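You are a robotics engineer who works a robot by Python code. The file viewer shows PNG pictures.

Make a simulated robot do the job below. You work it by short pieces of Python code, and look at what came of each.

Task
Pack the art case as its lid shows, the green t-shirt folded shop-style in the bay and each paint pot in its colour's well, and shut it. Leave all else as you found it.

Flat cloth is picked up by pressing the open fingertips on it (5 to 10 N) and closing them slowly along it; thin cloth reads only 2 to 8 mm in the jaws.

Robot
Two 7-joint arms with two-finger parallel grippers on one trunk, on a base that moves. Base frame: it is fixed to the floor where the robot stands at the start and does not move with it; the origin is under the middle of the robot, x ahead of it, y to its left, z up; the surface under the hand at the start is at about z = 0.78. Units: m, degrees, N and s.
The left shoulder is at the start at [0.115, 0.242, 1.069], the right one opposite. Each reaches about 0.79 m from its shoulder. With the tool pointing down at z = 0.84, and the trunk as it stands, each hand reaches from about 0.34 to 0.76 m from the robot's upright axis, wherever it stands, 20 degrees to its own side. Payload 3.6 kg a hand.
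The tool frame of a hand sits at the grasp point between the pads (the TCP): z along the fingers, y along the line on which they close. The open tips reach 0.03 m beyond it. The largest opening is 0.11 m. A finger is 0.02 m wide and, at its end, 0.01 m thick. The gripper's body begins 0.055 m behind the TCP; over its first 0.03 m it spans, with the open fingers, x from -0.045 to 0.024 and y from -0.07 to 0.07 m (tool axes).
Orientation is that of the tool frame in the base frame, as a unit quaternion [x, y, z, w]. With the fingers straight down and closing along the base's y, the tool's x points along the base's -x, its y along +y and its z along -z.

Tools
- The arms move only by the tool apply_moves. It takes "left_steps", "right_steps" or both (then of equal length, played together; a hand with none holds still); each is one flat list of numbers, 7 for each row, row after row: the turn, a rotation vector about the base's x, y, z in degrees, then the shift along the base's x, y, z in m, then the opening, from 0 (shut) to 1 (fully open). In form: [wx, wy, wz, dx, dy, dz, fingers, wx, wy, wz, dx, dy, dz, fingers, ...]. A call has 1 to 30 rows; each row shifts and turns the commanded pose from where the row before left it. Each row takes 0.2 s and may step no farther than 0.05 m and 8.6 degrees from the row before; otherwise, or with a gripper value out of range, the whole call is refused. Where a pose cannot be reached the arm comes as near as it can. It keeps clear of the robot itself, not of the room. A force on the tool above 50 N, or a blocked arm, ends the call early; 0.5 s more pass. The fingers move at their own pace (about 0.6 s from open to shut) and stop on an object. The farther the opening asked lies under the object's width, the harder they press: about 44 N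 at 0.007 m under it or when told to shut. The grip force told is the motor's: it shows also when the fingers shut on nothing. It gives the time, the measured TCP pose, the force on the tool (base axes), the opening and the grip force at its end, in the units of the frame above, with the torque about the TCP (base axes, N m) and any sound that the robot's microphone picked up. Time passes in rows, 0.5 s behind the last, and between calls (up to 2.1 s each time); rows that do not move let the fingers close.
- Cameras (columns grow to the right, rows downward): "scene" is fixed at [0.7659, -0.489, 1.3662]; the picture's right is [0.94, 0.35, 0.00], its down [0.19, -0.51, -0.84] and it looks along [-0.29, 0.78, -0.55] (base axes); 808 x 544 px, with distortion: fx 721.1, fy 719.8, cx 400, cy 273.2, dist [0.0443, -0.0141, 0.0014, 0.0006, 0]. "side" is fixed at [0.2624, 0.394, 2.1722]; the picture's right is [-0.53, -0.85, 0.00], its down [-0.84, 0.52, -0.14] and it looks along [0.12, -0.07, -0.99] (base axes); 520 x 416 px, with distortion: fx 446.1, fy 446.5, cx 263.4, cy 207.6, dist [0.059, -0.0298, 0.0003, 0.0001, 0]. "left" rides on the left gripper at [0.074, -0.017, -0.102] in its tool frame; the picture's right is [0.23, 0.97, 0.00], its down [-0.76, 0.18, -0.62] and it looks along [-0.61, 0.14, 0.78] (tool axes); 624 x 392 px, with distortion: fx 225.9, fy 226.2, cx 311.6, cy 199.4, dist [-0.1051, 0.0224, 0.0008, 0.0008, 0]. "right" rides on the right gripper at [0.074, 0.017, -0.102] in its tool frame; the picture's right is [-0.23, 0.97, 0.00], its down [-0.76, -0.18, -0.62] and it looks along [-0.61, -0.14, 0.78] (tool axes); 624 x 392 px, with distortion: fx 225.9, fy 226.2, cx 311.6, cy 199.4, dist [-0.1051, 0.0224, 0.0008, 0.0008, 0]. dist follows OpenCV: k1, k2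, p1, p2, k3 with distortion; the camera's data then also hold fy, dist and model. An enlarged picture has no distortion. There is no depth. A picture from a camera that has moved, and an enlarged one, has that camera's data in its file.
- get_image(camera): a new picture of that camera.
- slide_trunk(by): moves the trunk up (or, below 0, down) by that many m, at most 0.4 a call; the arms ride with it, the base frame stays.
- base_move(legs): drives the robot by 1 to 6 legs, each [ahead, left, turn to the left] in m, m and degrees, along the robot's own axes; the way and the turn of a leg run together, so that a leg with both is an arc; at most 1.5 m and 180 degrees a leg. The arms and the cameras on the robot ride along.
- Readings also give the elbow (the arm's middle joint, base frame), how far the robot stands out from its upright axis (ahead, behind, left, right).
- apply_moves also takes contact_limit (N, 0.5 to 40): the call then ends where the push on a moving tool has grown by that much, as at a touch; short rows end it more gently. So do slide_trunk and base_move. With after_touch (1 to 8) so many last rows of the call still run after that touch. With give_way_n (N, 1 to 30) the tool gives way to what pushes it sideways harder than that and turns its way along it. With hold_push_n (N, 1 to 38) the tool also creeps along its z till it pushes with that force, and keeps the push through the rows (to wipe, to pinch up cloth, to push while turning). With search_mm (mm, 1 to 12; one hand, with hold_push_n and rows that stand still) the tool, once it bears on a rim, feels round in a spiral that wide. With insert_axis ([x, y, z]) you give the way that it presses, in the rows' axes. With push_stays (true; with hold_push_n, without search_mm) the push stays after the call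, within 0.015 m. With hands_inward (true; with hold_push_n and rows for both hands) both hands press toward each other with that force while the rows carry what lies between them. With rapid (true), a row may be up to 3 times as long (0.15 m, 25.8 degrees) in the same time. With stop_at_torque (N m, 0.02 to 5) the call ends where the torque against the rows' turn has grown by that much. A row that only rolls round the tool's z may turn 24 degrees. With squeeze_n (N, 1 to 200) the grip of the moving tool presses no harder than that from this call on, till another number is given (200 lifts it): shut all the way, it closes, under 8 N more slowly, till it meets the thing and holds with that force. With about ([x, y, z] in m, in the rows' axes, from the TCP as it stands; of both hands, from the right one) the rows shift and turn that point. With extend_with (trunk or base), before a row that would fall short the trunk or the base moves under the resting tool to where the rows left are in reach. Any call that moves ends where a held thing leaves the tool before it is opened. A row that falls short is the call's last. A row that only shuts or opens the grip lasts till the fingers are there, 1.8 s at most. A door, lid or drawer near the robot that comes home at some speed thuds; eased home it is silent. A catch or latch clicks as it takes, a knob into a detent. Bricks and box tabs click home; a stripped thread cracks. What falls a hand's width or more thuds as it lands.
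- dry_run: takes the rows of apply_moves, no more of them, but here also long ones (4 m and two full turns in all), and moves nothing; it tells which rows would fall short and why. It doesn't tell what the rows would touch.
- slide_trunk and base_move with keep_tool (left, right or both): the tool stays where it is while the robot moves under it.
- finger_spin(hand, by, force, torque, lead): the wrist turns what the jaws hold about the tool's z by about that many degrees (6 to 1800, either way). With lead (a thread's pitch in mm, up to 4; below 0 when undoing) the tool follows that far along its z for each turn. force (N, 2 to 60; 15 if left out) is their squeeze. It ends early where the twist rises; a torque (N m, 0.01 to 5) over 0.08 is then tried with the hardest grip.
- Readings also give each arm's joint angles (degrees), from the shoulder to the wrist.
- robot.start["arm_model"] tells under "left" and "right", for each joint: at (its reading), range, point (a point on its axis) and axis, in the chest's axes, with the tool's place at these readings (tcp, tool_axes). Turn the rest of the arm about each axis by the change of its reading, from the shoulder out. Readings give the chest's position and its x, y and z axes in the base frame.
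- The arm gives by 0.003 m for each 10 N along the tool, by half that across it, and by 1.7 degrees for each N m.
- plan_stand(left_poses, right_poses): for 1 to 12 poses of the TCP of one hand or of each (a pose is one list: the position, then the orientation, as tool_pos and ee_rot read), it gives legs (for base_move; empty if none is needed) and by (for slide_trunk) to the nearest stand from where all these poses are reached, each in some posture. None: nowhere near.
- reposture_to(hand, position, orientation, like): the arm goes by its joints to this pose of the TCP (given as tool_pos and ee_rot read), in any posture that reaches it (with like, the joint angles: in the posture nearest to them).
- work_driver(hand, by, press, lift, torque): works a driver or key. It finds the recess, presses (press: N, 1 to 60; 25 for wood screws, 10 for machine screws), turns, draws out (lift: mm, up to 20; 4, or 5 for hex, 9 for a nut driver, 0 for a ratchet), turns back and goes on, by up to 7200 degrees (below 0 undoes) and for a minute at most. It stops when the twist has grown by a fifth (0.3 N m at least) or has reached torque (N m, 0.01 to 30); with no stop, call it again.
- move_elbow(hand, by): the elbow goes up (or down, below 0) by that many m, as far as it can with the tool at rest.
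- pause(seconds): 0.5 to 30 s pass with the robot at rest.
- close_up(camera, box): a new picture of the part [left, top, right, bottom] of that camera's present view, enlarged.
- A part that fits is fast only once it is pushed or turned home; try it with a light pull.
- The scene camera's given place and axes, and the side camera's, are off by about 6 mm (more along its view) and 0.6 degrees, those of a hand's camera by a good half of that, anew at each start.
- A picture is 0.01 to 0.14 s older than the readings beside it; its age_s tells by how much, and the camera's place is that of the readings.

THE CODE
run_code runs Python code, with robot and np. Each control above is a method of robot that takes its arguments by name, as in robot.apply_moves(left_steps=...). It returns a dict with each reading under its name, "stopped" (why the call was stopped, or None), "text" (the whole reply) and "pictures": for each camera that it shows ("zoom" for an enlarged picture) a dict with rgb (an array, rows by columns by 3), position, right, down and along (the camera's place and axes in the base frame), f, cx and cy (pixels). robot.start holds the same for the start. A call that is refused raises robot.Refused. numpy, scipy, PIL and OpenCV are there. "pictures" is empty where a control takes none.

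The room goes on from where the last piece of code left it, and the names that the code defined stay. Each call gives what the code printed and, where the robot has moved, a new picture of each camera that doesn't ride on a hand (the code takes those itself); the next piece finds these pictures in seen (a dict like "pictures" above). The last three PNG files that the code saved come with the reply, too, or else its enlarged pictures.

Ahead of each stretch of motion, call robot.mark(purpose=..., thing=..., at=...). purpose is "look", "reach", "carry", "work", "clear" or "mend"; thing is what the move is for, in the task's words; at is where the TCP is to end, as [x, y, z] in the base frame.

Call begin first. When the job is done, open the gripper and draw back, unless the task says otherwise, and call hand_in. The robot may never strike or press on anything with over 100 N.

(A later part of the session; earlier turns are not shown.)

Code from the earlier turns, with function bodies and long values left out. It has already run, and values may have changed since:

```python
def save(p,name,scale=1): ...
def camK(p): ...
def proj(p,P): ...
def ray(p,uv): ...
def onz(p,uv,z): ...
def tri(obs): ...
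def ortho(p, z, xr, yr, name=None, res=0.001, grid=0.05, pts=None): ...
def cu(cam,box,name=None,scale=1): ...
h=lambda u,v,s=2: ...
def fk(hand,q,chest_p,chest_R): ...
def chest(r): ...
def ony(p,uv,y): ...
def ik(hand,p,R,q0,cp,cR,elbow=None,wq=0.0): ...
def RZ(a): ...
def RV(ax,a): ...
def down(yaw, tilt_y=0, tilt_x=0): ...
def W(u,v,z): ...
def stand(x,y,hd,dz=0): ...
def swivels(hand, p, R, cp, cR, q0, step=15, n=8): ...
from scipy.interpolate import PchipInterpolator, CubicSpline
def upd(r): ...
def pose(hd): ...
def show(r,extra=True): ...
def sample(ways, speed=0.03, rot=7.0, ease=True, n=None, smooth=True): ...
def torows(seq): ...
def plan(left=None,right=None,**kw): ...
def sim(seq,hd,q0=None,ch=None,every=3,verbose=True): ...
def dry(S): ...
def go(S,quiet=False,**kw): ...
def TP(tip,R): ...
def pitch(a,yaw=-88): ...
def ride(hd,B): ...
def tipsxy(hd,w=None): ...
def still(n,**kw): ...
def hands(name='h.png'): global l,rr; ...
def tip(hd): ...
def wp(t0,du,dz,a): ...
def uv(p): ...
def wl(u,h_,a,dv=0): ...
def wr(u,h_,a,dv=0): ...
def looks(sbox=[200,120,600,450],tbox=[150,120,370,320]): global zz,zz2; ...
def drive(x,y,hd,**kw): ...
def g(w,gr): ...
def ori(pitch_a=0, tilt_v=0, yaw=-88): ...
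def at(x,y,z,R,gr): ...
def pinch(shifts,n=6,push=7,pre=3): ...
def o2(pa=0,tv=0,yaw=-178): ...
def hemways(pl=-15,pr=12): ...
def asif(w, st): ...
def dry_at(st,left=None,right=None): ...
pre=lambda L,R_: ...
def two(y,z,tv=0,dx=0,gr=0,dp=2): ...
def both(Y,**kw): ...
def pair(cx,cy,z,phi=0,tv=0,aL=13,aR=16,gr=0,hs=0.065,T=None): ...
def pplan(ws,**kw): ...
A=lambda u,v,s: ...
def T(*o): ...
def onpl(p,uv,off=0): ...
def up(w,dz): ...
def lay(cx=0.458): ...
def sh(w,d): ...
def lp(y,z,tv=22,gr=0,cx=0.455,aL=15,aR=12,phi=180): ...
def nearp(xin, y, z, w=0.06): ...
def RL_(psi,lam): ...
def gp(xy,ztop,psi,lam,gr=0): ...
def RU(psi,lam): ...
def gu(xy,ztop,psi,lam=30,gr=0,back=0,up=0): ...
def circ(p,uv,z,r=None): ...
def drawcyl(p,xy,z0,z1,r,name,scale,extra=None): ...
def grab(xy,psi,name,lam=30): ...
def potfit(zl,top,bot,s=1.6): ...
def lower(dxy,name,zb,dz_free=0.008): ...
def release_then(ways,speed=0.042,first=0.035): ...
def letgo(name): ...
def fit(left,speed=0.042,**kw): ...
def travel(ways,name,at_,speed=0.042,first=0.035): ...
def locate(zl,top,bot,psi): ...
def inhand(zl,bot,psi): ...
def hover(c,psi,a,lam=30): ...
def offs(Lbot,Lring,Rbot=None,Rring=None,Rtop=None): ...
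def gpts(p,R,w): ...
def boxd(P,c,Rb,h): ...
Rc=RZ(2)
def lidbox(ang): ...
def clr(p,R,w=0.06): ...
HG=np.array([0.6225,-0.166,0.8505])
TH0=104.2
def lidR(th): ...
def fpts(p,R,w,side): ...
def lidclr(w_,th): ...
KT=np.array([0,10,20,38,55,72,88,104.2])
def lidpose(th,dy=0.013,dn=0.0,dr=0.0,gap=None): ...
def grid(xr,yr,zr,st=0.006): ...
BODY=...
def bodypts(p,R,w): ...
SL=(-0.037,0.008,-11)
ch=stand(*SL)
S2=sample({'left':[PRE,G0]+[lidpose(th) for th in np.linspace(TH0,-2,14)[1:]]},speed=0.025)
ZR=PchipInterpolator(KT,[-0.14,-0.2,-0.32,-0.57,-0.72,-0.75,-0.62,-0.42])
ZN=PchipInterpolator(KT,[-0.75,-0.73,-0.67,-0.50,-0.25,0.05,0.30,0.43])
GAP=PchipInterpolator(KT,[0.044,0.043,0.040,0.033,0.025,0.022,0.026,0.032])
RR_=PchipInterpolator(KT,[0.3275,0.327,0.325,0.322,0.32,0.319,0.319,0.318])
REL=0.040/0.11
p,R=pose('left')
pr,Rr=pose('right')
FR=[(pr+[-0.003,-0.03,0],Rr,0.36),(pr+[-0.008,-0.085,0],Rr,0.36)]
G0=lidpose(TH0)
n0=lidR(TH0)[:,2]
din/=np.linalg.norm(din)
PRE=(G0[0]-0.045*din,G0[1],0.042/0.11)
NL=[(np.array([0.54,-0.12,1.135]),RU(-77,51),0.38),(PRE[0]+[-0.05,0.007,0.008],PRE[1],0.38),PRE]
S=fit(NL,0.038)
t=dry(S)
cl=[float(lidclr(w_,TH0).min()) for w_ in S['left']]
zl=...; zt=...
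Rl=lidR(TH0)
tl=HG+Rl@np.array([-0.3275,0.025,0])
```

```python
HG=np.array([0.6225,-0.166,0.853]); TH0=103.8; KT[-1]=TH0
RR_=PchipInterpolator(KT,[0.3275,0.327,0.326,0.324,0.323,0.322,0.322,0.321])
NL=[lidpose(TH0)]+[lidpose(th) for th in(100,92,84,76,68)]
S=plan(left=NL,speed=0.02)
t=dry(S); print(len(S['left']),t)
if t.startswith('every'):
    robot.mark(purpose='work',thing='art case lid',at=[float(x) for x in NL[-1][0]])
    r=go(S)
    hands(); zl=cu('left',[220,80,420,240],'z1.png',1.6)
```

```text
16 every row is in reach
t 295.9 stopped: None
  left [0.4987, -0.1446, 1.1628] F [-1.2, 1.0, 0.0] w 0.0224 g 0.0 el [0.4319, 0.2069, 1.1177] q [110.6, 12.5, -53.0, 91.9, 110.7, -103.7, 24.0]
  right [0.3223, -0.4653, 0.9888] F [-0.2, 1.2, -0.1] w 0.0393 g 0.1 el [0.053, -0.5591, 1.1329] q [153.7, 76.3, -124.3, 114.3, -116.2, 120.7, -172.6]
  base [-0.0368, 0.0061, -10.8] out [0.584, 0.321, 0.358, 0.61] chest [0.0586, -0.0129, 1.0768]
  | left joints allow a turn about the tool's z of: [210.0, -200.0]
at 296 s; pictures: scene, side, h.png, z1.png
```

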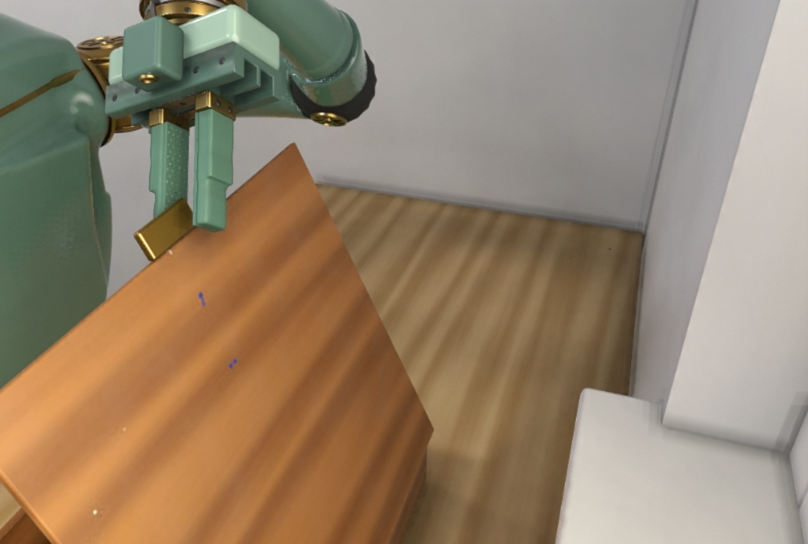

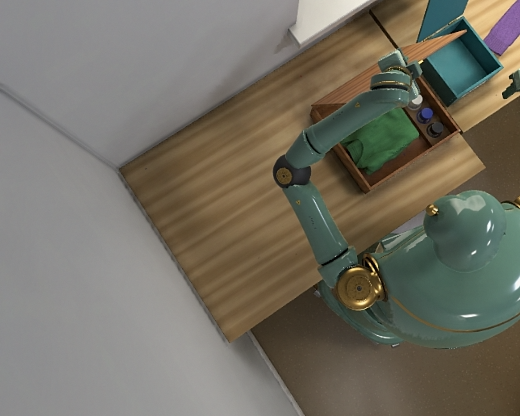

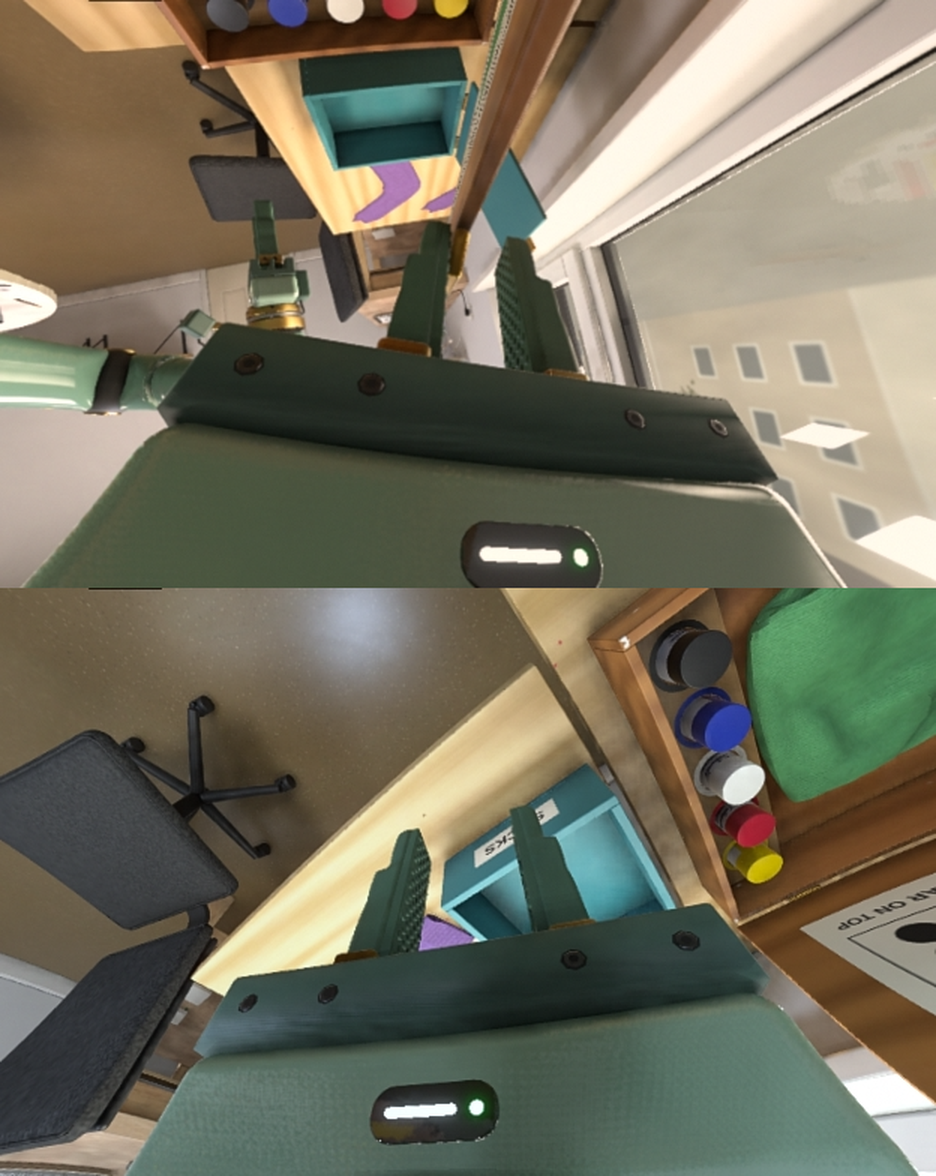

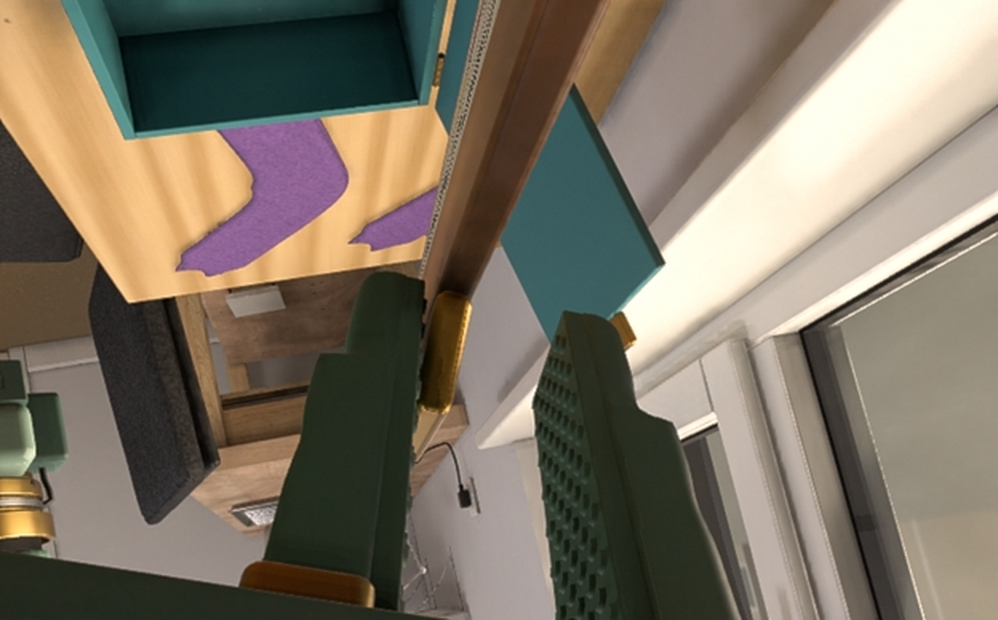

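```python
DY=PchipInterpolator([0,20,45,68],[0.003,0.004,0.007,0.013])
def lp2(th): return lidpose(th,dy=float(DY(np.clip(th,0,68))))
FG=grid((-0.01,0.01),(0,0.011),(-0.05,0.03),0.0015)
def support(w_,th):
    p,R,g=w_; w=g*0.11
    Pi=p+(FG*[1,-1,1]+[0,-w/2,0])@R.T; Po=p+(FG+[0,w/2,0])@R.T
    def foot(P,t):
        L=(P-HG)@lidR(t); r_,y_,n_=-L[:,0],L[:,1],L[:,2]
        d=np.maximum(np.minimum(0.331-r_,0.025-np.abs(y_)),np.minimum(0.311-r_,0.168-np.abs(y_))); return d,n_
    t=th
    for _ in range(8):
        d,n_=foot(Pi,t); t+=np.degrees((n_[d>0].max()+0.003)/0.32)
    d,n_=foot(Pi,t); do,no=foot(Po,t)
    Rl=lidR(t); lid=(HG+Rl@np.array([-0.1555,0,0]),Rl,np.array([0.1555,0.168,0.003]))
    case=(np.array([0.467,-0.1715,0.814]),Rc,np.array([0.1555,0.168,0.034]))
    return 'rests %.1f overlap %.4f outer gap %s body %.4f finger-case %.4f'%(t,d.max(),('%.4f'%(no[do>0].min()-0.003) if (do>0).any() else '-'),boxd(bodypts(p,R,w),*lid),boxd(Pi,*case))
for th in(68,60,52,45,38,30,22,15,10,5,2,0,-2): print(th,np.round(lp2(th)[0],3),support(lp2(th),th))
S=plan(left=[lp2(th) for th in(60,52,44,36,28,20,12)],speed=0.024)
print(dry(plan(left=[lp2(th) for th in(60,52,44,36,28,20,12,5,0,-2)],speed=0.024)))
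```

```text
68 [ 0.496 -0.145  1.164] rests 66.6 overlap 0.0181 outer gap 0.0152 body 0.0220 finger-case 0.2811
60 [ 0.456 -0.149  1.145] rests 58.9 overlap 0.0181 outer gap 0.0127 body 0.0227 finger-case 0.2612
52 [ 0.419 -0.153  1.121] rests 51.0 overlap 0.0168 outer gap 0.0112 body 0.0248 finger-case 0.2355
45 [ 0.39  -0.155  1.095] rests 44.0 overlap 0.0156 outer gap 0.0106 body 0.0216 finger-case 0.2085
38 [ 0.364 -0.157  1.066] rests 37.0 overlap 0.0145 outer gap 0.0108 body 0.0230 finger-case 0.1777
30 [ 0.339 -0.159  1.029] rests 29.0 overlap 0.0136 outer gap 0.0098 body 0.0315 finger-case 0.1389
22 [ 0.319 -0.16   0.988] rests 21.0 overlap 0.0120 outer gap 0.0094 body 0.0361 finger-case 0.0968
15 [ 0.306 -0.161  0.951] rests 14.1 overlap 0.0112 outer gap 0.0083 body 0.0290 finger-case 0.0590
10 [ 0.299 -0.162  0.923] rests 8.9 overlap 0.0110 outer gap 0.0087 body 0.0241 finger-case 0.0325
5 [ 0.294 -0.163  0.895] rests 4.0 overlap 0.0110 outer gap 0.0083 body 0.0204 finger-case 0.0120
2 [ 0.293 -0.163  0.878] rests 1.0 overlap 0.0111 outer gap 0.0081 body 0.0189 finger-case 0.0091
0 [ 0.292 -0.163  0.866] rests -1.0 overlap 0.0111 outer gap 0.0081 body 0.0181 finger-case 0.0084
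-2 [ 0.292 -0.163  0.855] rests -3.0 overlap 0.0103 outer gap 0.0075 body 0.0177 finger-case 0.0082
every row is in reach
at 296 s; pictures: scene, side
```

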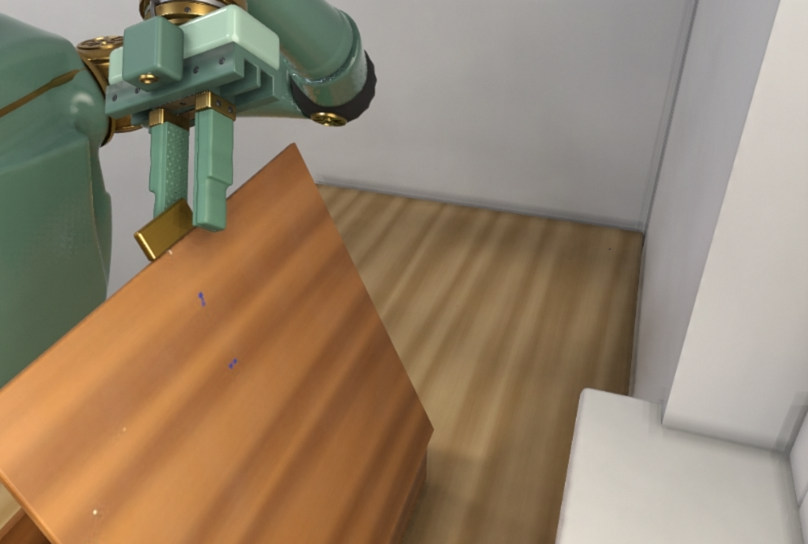

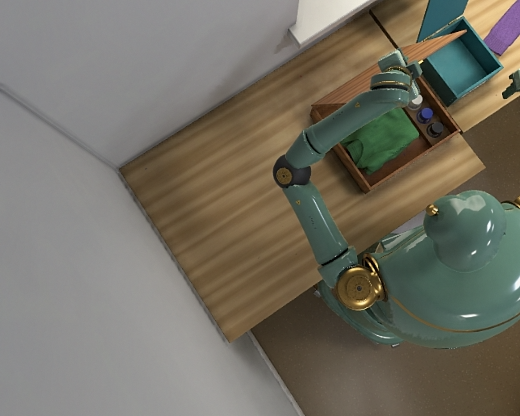

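```python
NL=[lp2(th) for th in(60,52,44,36,28,20,11)]
S=plan(left=NL,speed=0.024)
robot.mark(purpose='work',thing='art case lid',at=[float(x) for x in NL[-1][0]])
r=go(S); print('aim',NL[-1][0])
hands(); zl=cu('left',[220,80,420,240],'z1.png',1.6); zr=cu('right',[440,0,624,160],'z2.png',1.6)
```

```text
t 299.7 stopped: None
  left [0.2981, -0.1613, 0.9306] F [-2.4, 1.9, -0.4] w 0.0427 g 1.6 el [0.4127, 0.193, 0.9574] q [82.0, 9.9, -72.1, 130.8, 84.0, -100.1, -3.9]
  right [0.3221, -0.4651, 0.9891] F [0.0, 0.4, -0.1] w 0.0393 g 0.2 el [0.0499, -0.5592, 1.1332] q [153.5, 76.3, -124.4, 114.3, -116.1, 120.4, -172.5]
  base [-0.0368, 0.0061, -10.8] out [0.488, 0.321, 0.342, 0.609] chest [0.058, -0.0132, 1.0777]
  | left joints allow a turn about the tool's z of: [170.0, -170.0]
aim [ 0.3001 -0.162   0.9289]
at 300 s; pictures: scene, side, h.png, z1.png, z2.png
```

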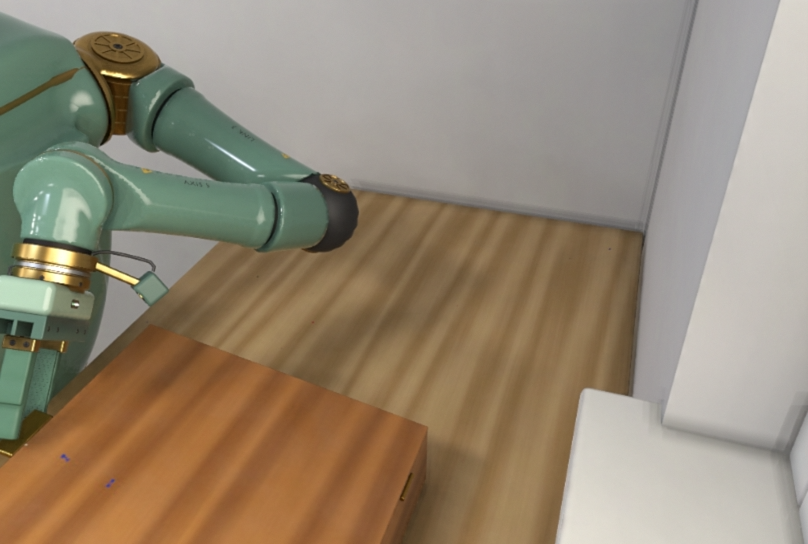

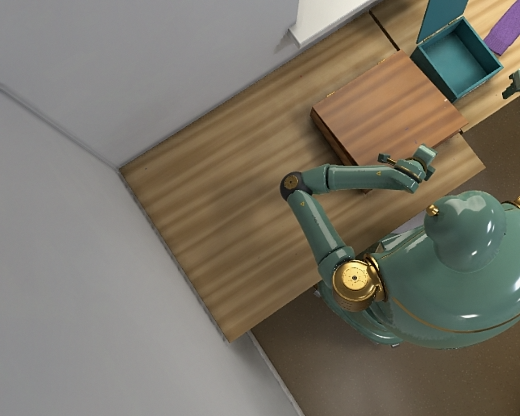

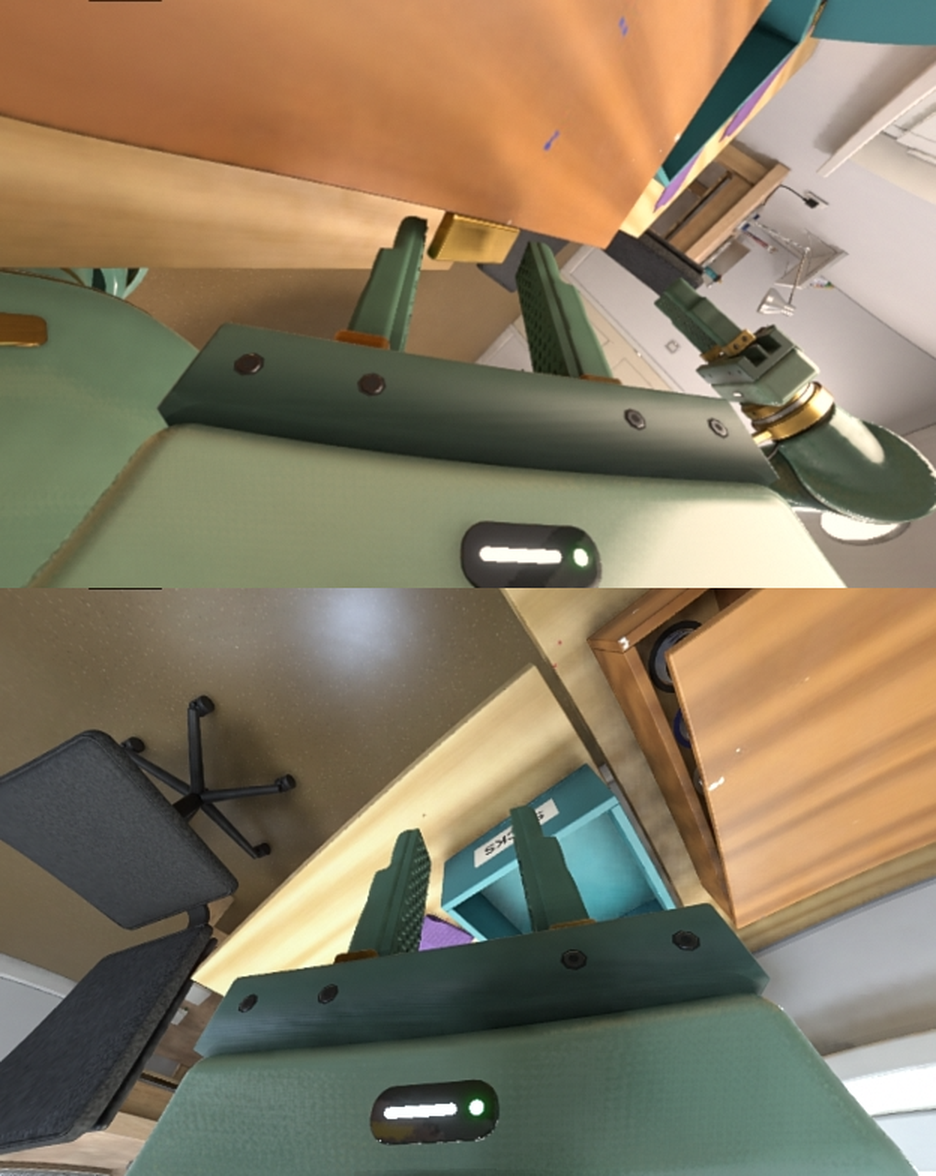

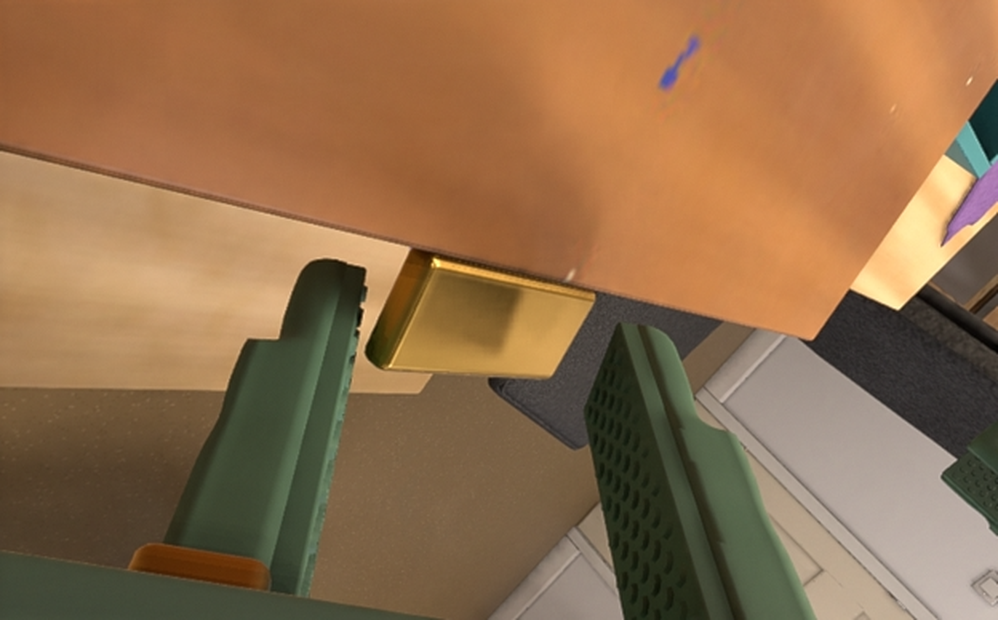

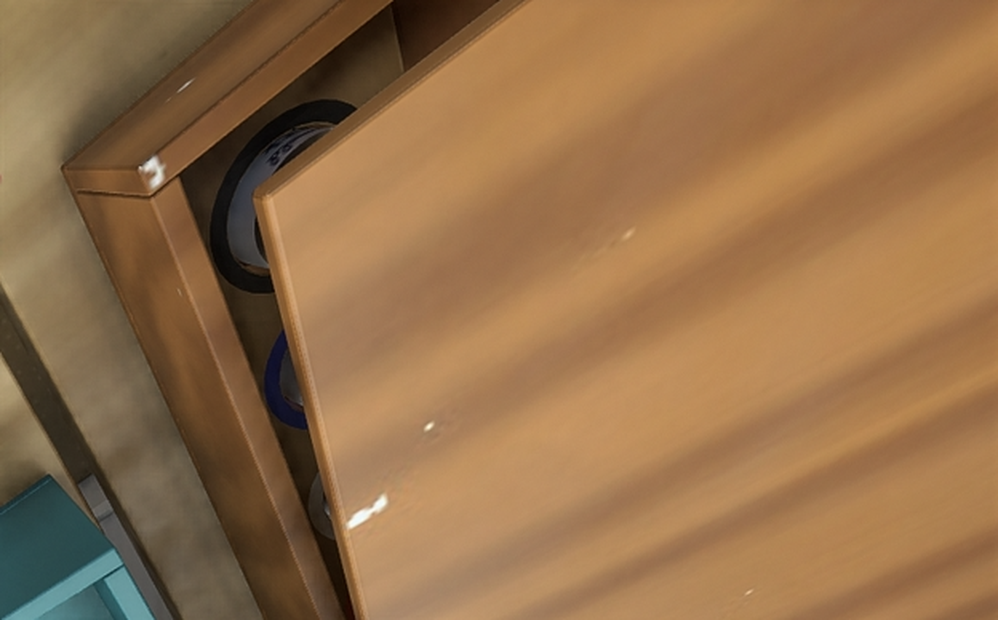

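```python
NL=[lp2(th) for th in(7,3,0,-2.6)]
S=plan(left=NL,speed=0.008,ease=False)
robot.mark(purpose='work',thing='art case lid',at=[float(x) for x in lp2(-0.7)[0]])
r=go(S,contact_limit=6); print('aim',NL[-1][0]); print(r['left_moment'])
hands(); zl=cu('left',[220,80,420,240],'z1.png',1.6); zr=cu('right',[440,0,624,160],'z2.png',1.6)
```

```text
t 303.4 stopped: stopped in row 10 (left hand): the force on the tool changed by as much as was asked; the commanded pose now lies on the row's line, as far along as the tool got
  left [0.2926, -0.1628, 0.8652] F [0.1, 0.3, -0.2] w 0.0428 g 0.4 el [0.3928, 0.1996, 0.9138] q [73.8, 10.6, -81.2, 130.7, 67.1, -98.7, -14.7]
  right [0.3221, -0.4652, 0.9889] F [0.0, 0.4, 0.2] w 0.0393 g 0.1 el [0.0499, -0.5592, 1.1332] q [153.5, 76.3, -124.4, 114.3, -116.1, 120.4, -172.5]
  base [-0.0368, 0.0061, -10.8] out [0.488, 0.321, 0.34, 0.61] chest [0.0581, -0.0134, 1.0777]
  | left joints allow a turn about the tool's z of: [250.0, -200.0]
  | stopped in row 10 (left hand): the force on the tool changed by as much as was asked; the commanded pose now lies on the row's line, as far along as the tool got
aim [ 0.2925 -0.1629  0.8516]
[-0.03, -0.06, -0.01]
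at 303 s; pictures: scene, side, h.png, z1.png, z2.png
```

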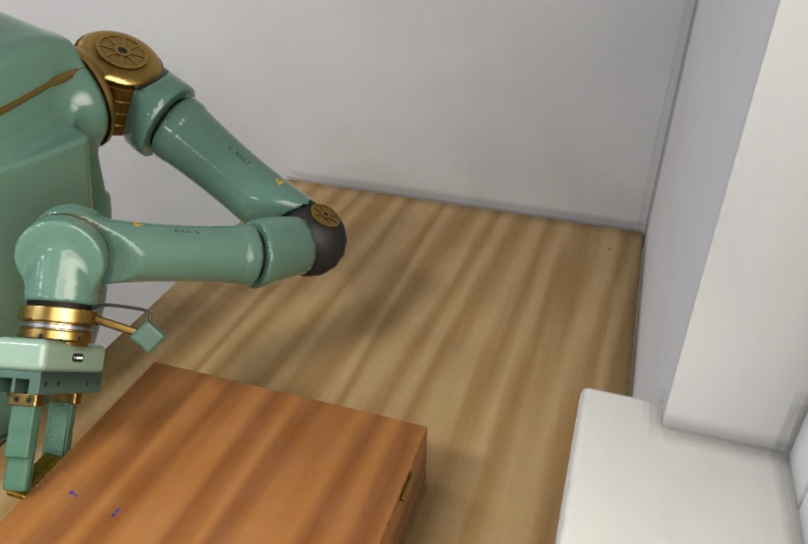

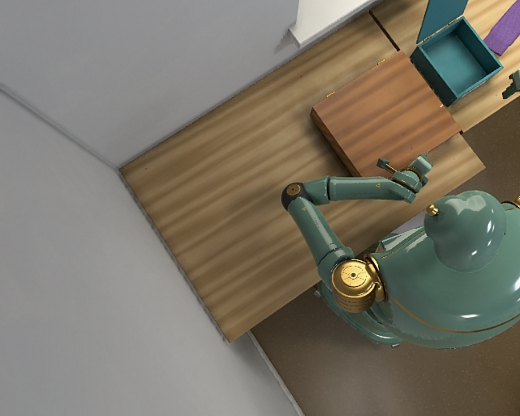

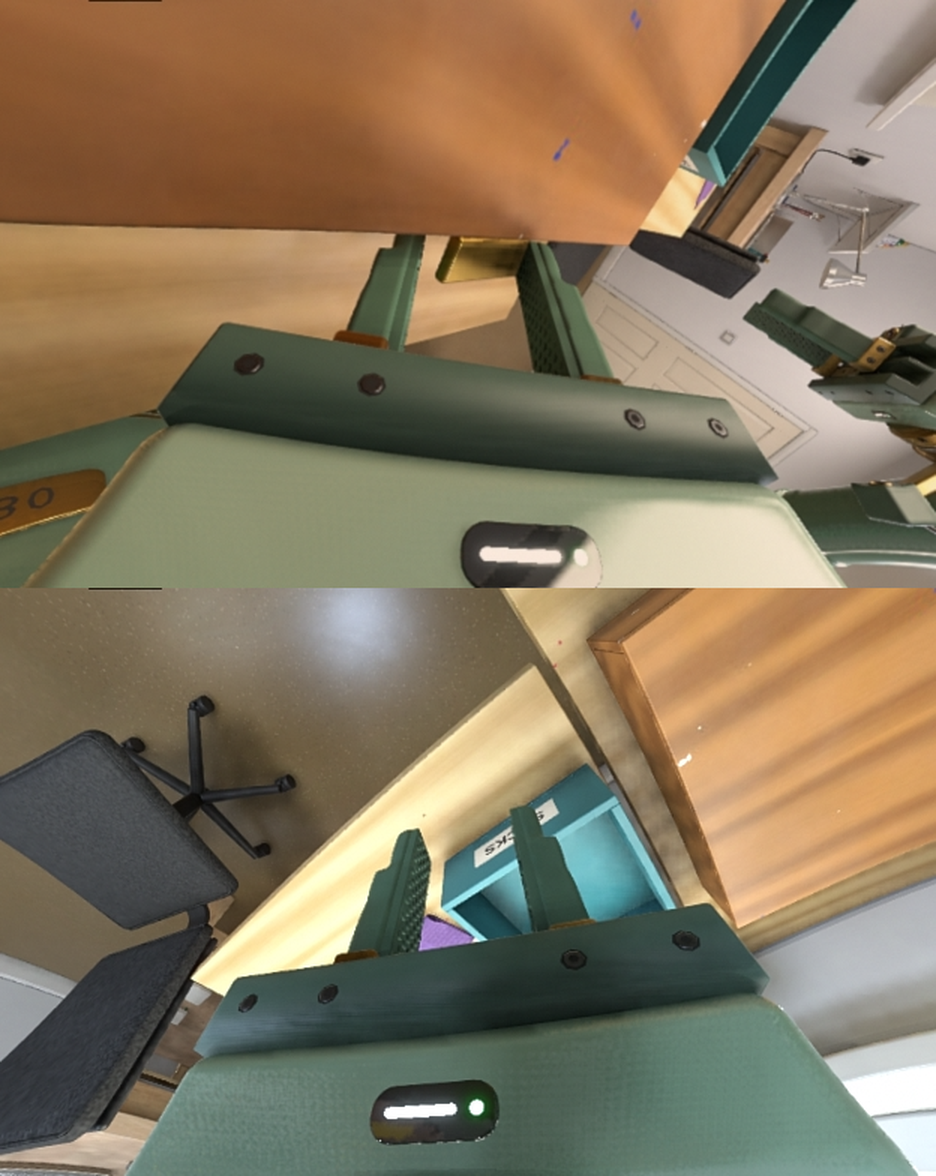

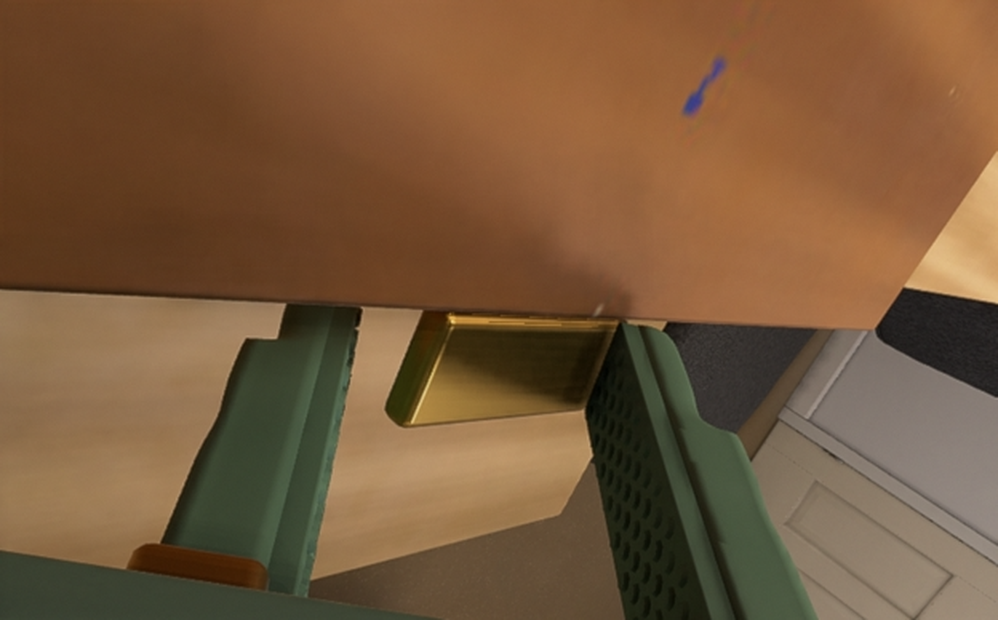

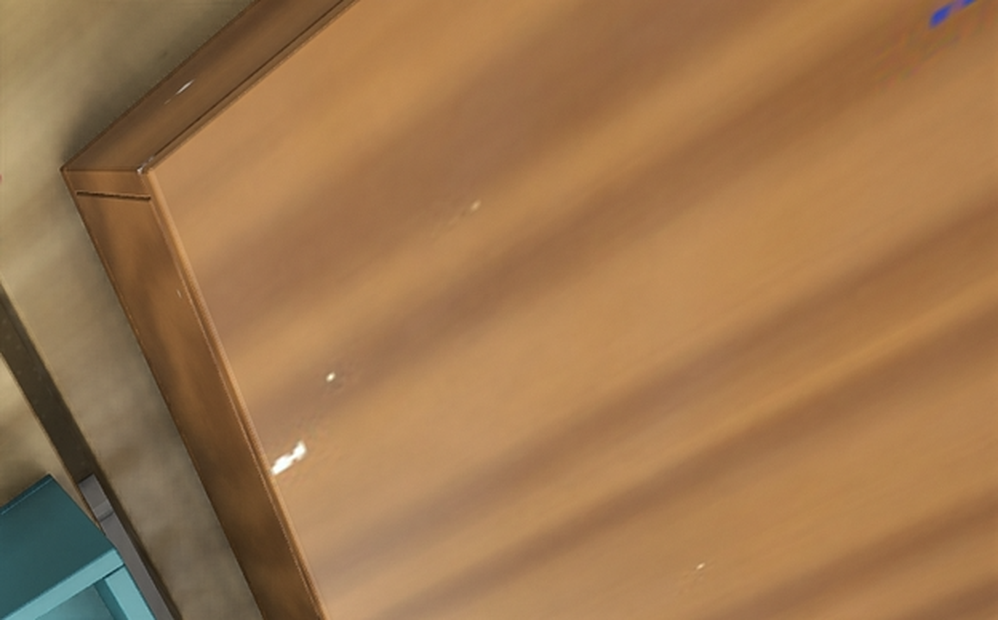

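```python
p,R=pose('left')
NL=[(p-R[:,2]*0.012+[-0.002,0.001,0],R,0.052/0.11),(p-R[:,2]*0.05+[-0.004,0.003,0],R,0.06/0.11),(np.array([0.335,-0.06,0.98]),RU(-85,35),0.8),(np.array([0.42,0.07,1.02]),RU(-70,22),1.0)]
S=fit(NL,0.03)
t=dry(S); print(len(S['left']),t); print([lidclr(w_,0).min() for w_ in S['left']])
if t.startswith('every'):
    robot.mark(purpose='clear',thing='art case lid',at=[float(x) for x in NL[-1][0]])
    r=go(S)
    hands(); zz=cu('scene',[0,300,460,544],'z1.png',1.4); zz2=cu('side',[290,0,520,220],'z2.png',2)
```

```text
22 every row is in reach
[np.float64(0.0014), np.float64(0.0094), np.float64(0.0154), np.float64(0.0248), np.float64(0.032), np.float64(0.0386), np.float64(0.0449), np.float64(0.0505), np.float64(0.0557), np.float64(0.0606), np.float64(0.0655), np.float64(0.0705), np.float64(0.076), np.float64(0.0824), np.float64(0.0899), np.float64(0.0959), np.float64(0.1025), np.float64(0.1094), np.float64(0.1174), np.float64(0.1271), np.float64(0.1369), np.float64(0.1425)]
t 308.1 stopped: None
  left [0.4207, 0.0715, 1.0193] F [0.8, 0.3, 0.2] w 0.109 g 0.1 el [0.3775, 0.4022, 1.0819] q [104.3, 51.2, -62.1, 129.0, 135.5, -110.3, 55.5]
  right [0.3222, -0.4654, 0.9888] F [0.0, -1.5, 0.4] w 0.0393 g 0.0 el [0.052, -0.5617, 1.135] q [153.4, 76.3, -124.4, 114.3, -116.1, 120.2, -172.4]
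  base [-0.0368, 0.0061, -10.8] out [0.501, 0.321, 0.541, 0.61] chest [0.058, -0.0134, 1.0782]
  | left joints allow a turn about the tool's z of: [260.0, -150.0]
at 308 s; pictures: scene, side, h.png, z1.png, z2.png
```

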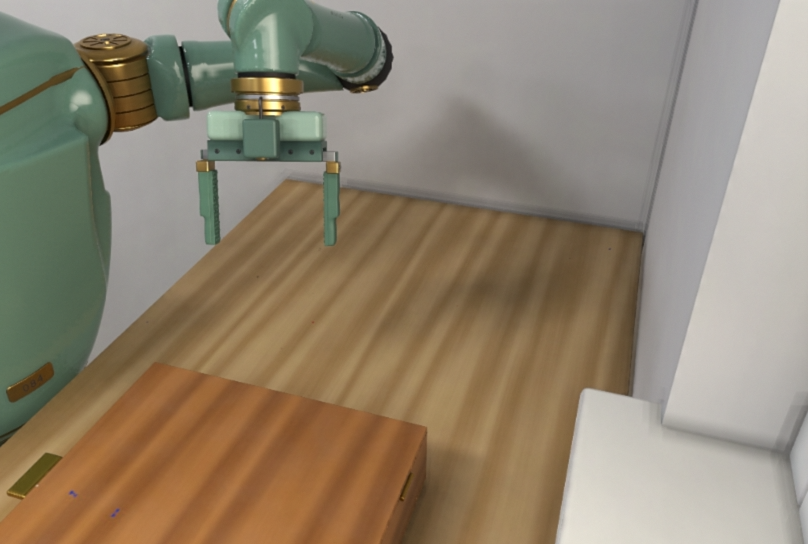

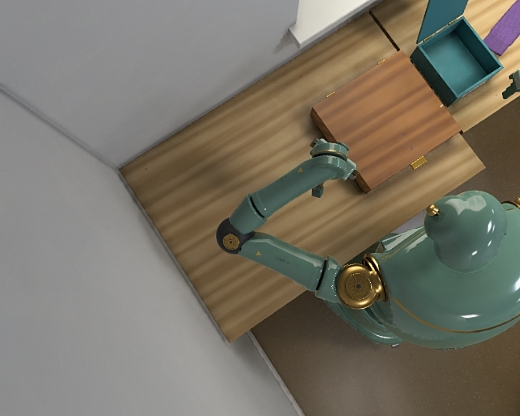

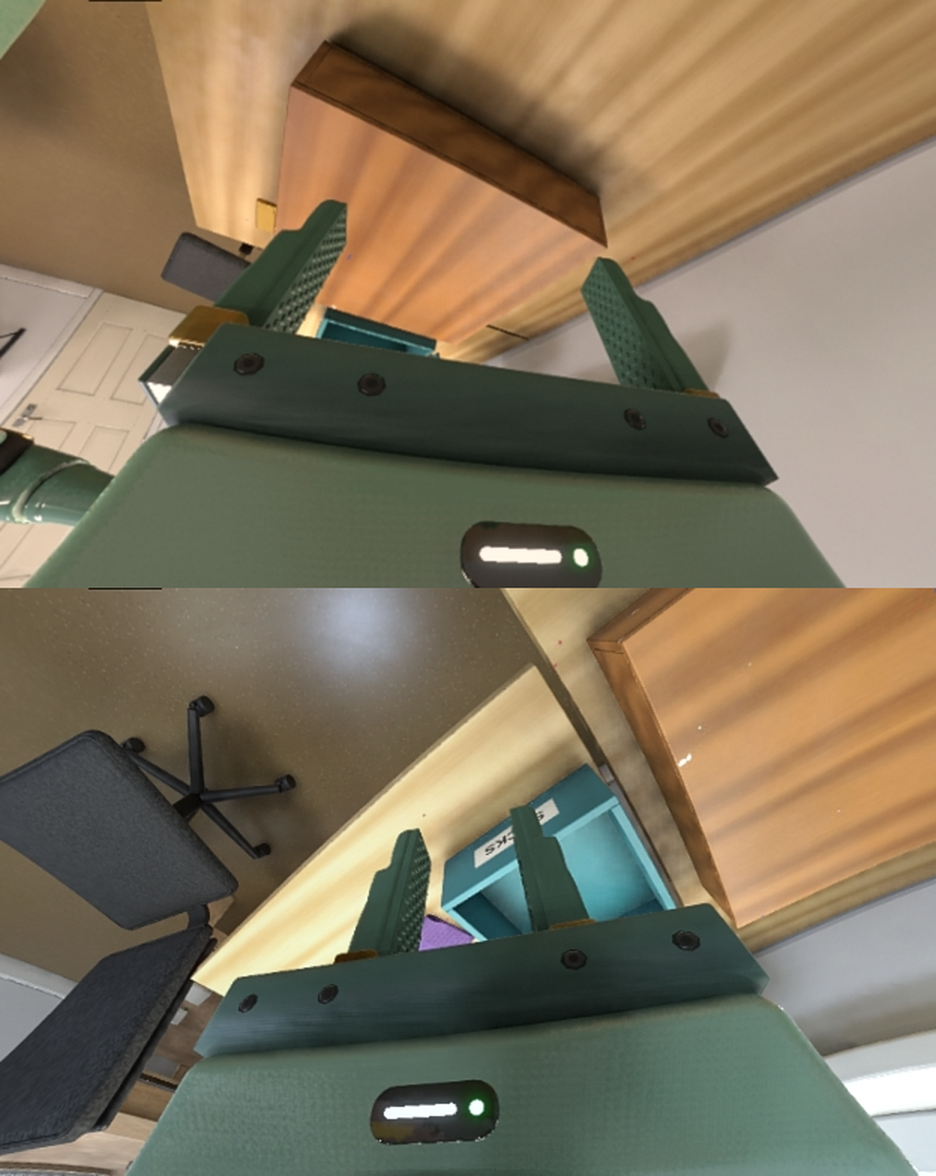

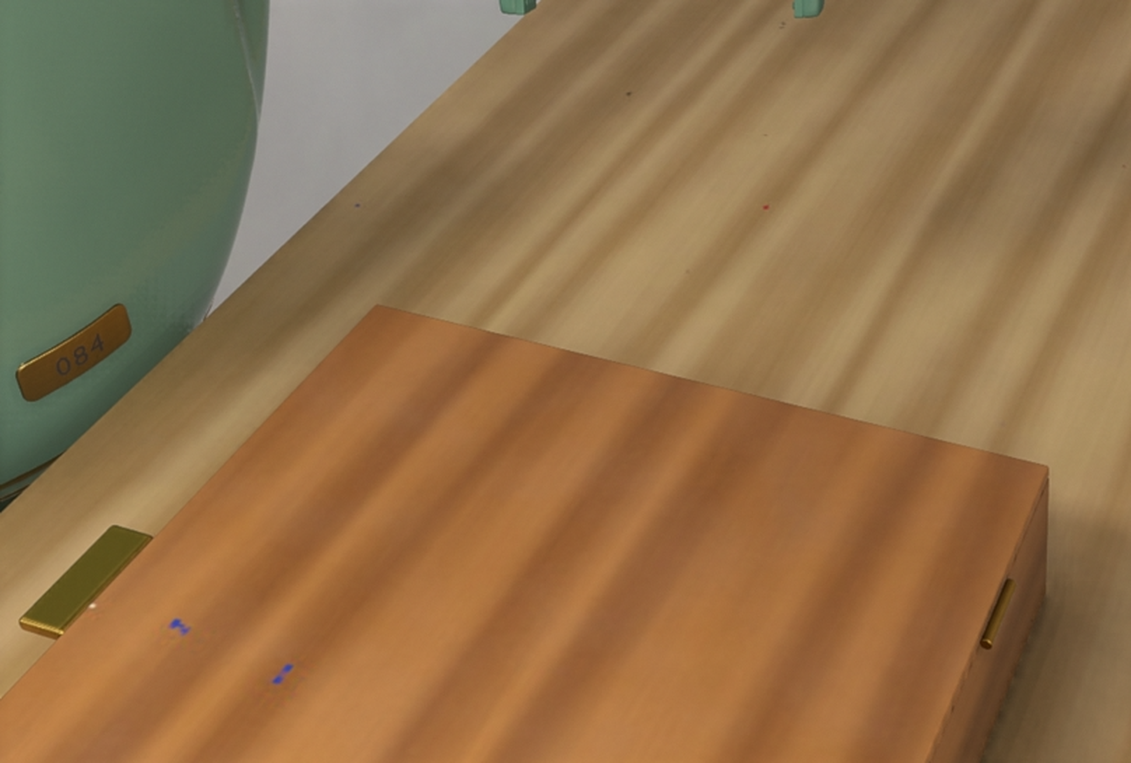

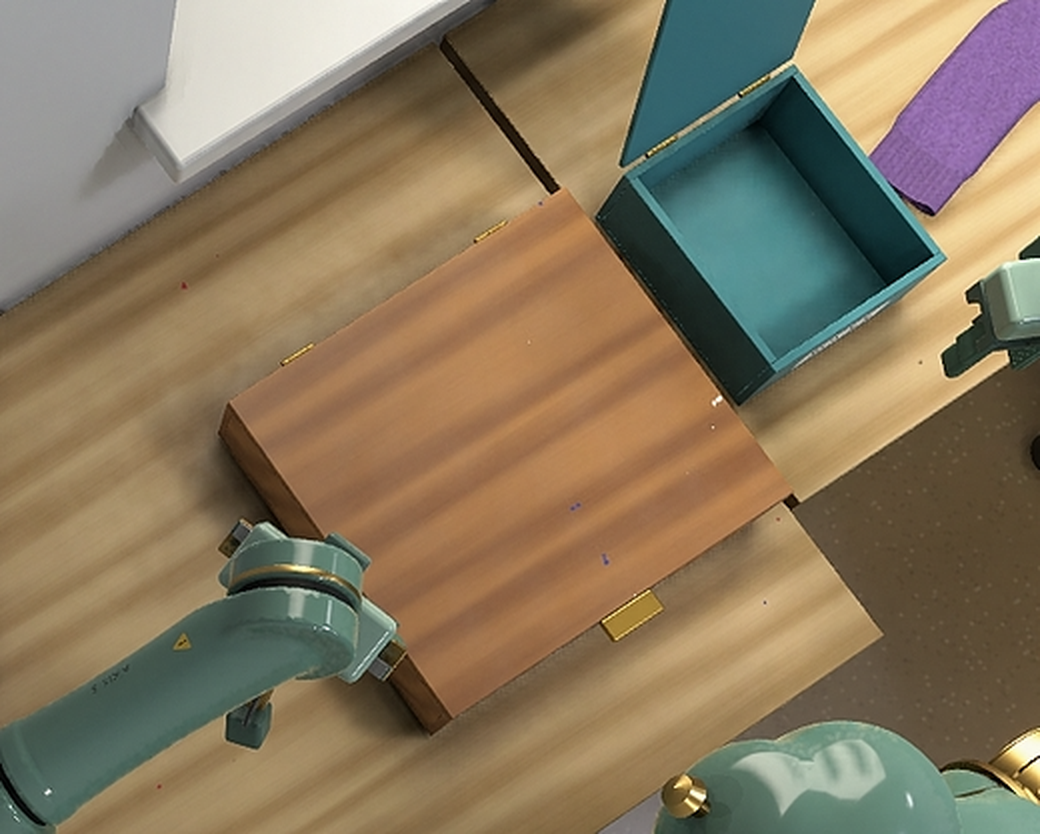

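```python
from PIL import Image
a = robot.get_image(camera="scene")
b = robot.get_image(camera="side")
Image.fromarray(np.asarray(a["pictures"]["scene"]["rgb"]).astype(np.uint8)).save("final_scene.png")
Image.fromarray(np.asarray(b["pictures"]["side"]["rgb"]).astype(np.uint8)).save("final_side.png")
print(a["text"][:1500])
```

```text
taken
at 308 s; pictures: final_scene.png, final_side.png
```

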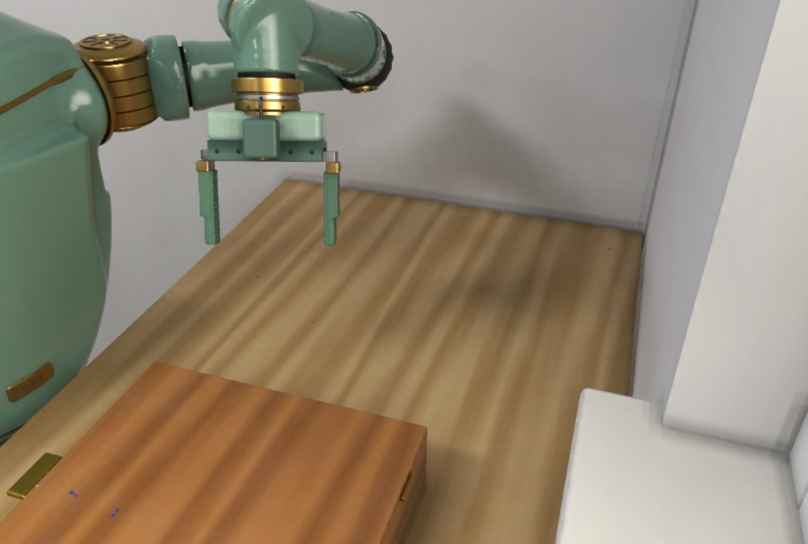

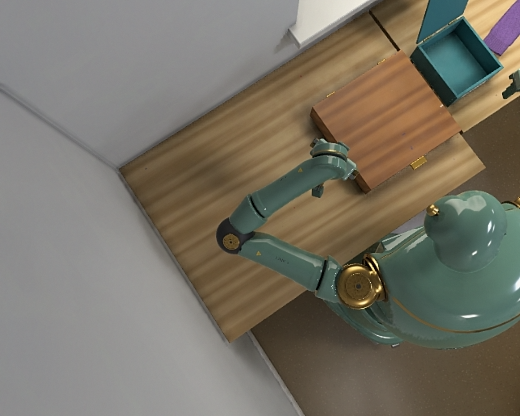

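Request:
hand_in()

```text
Handed in.
```

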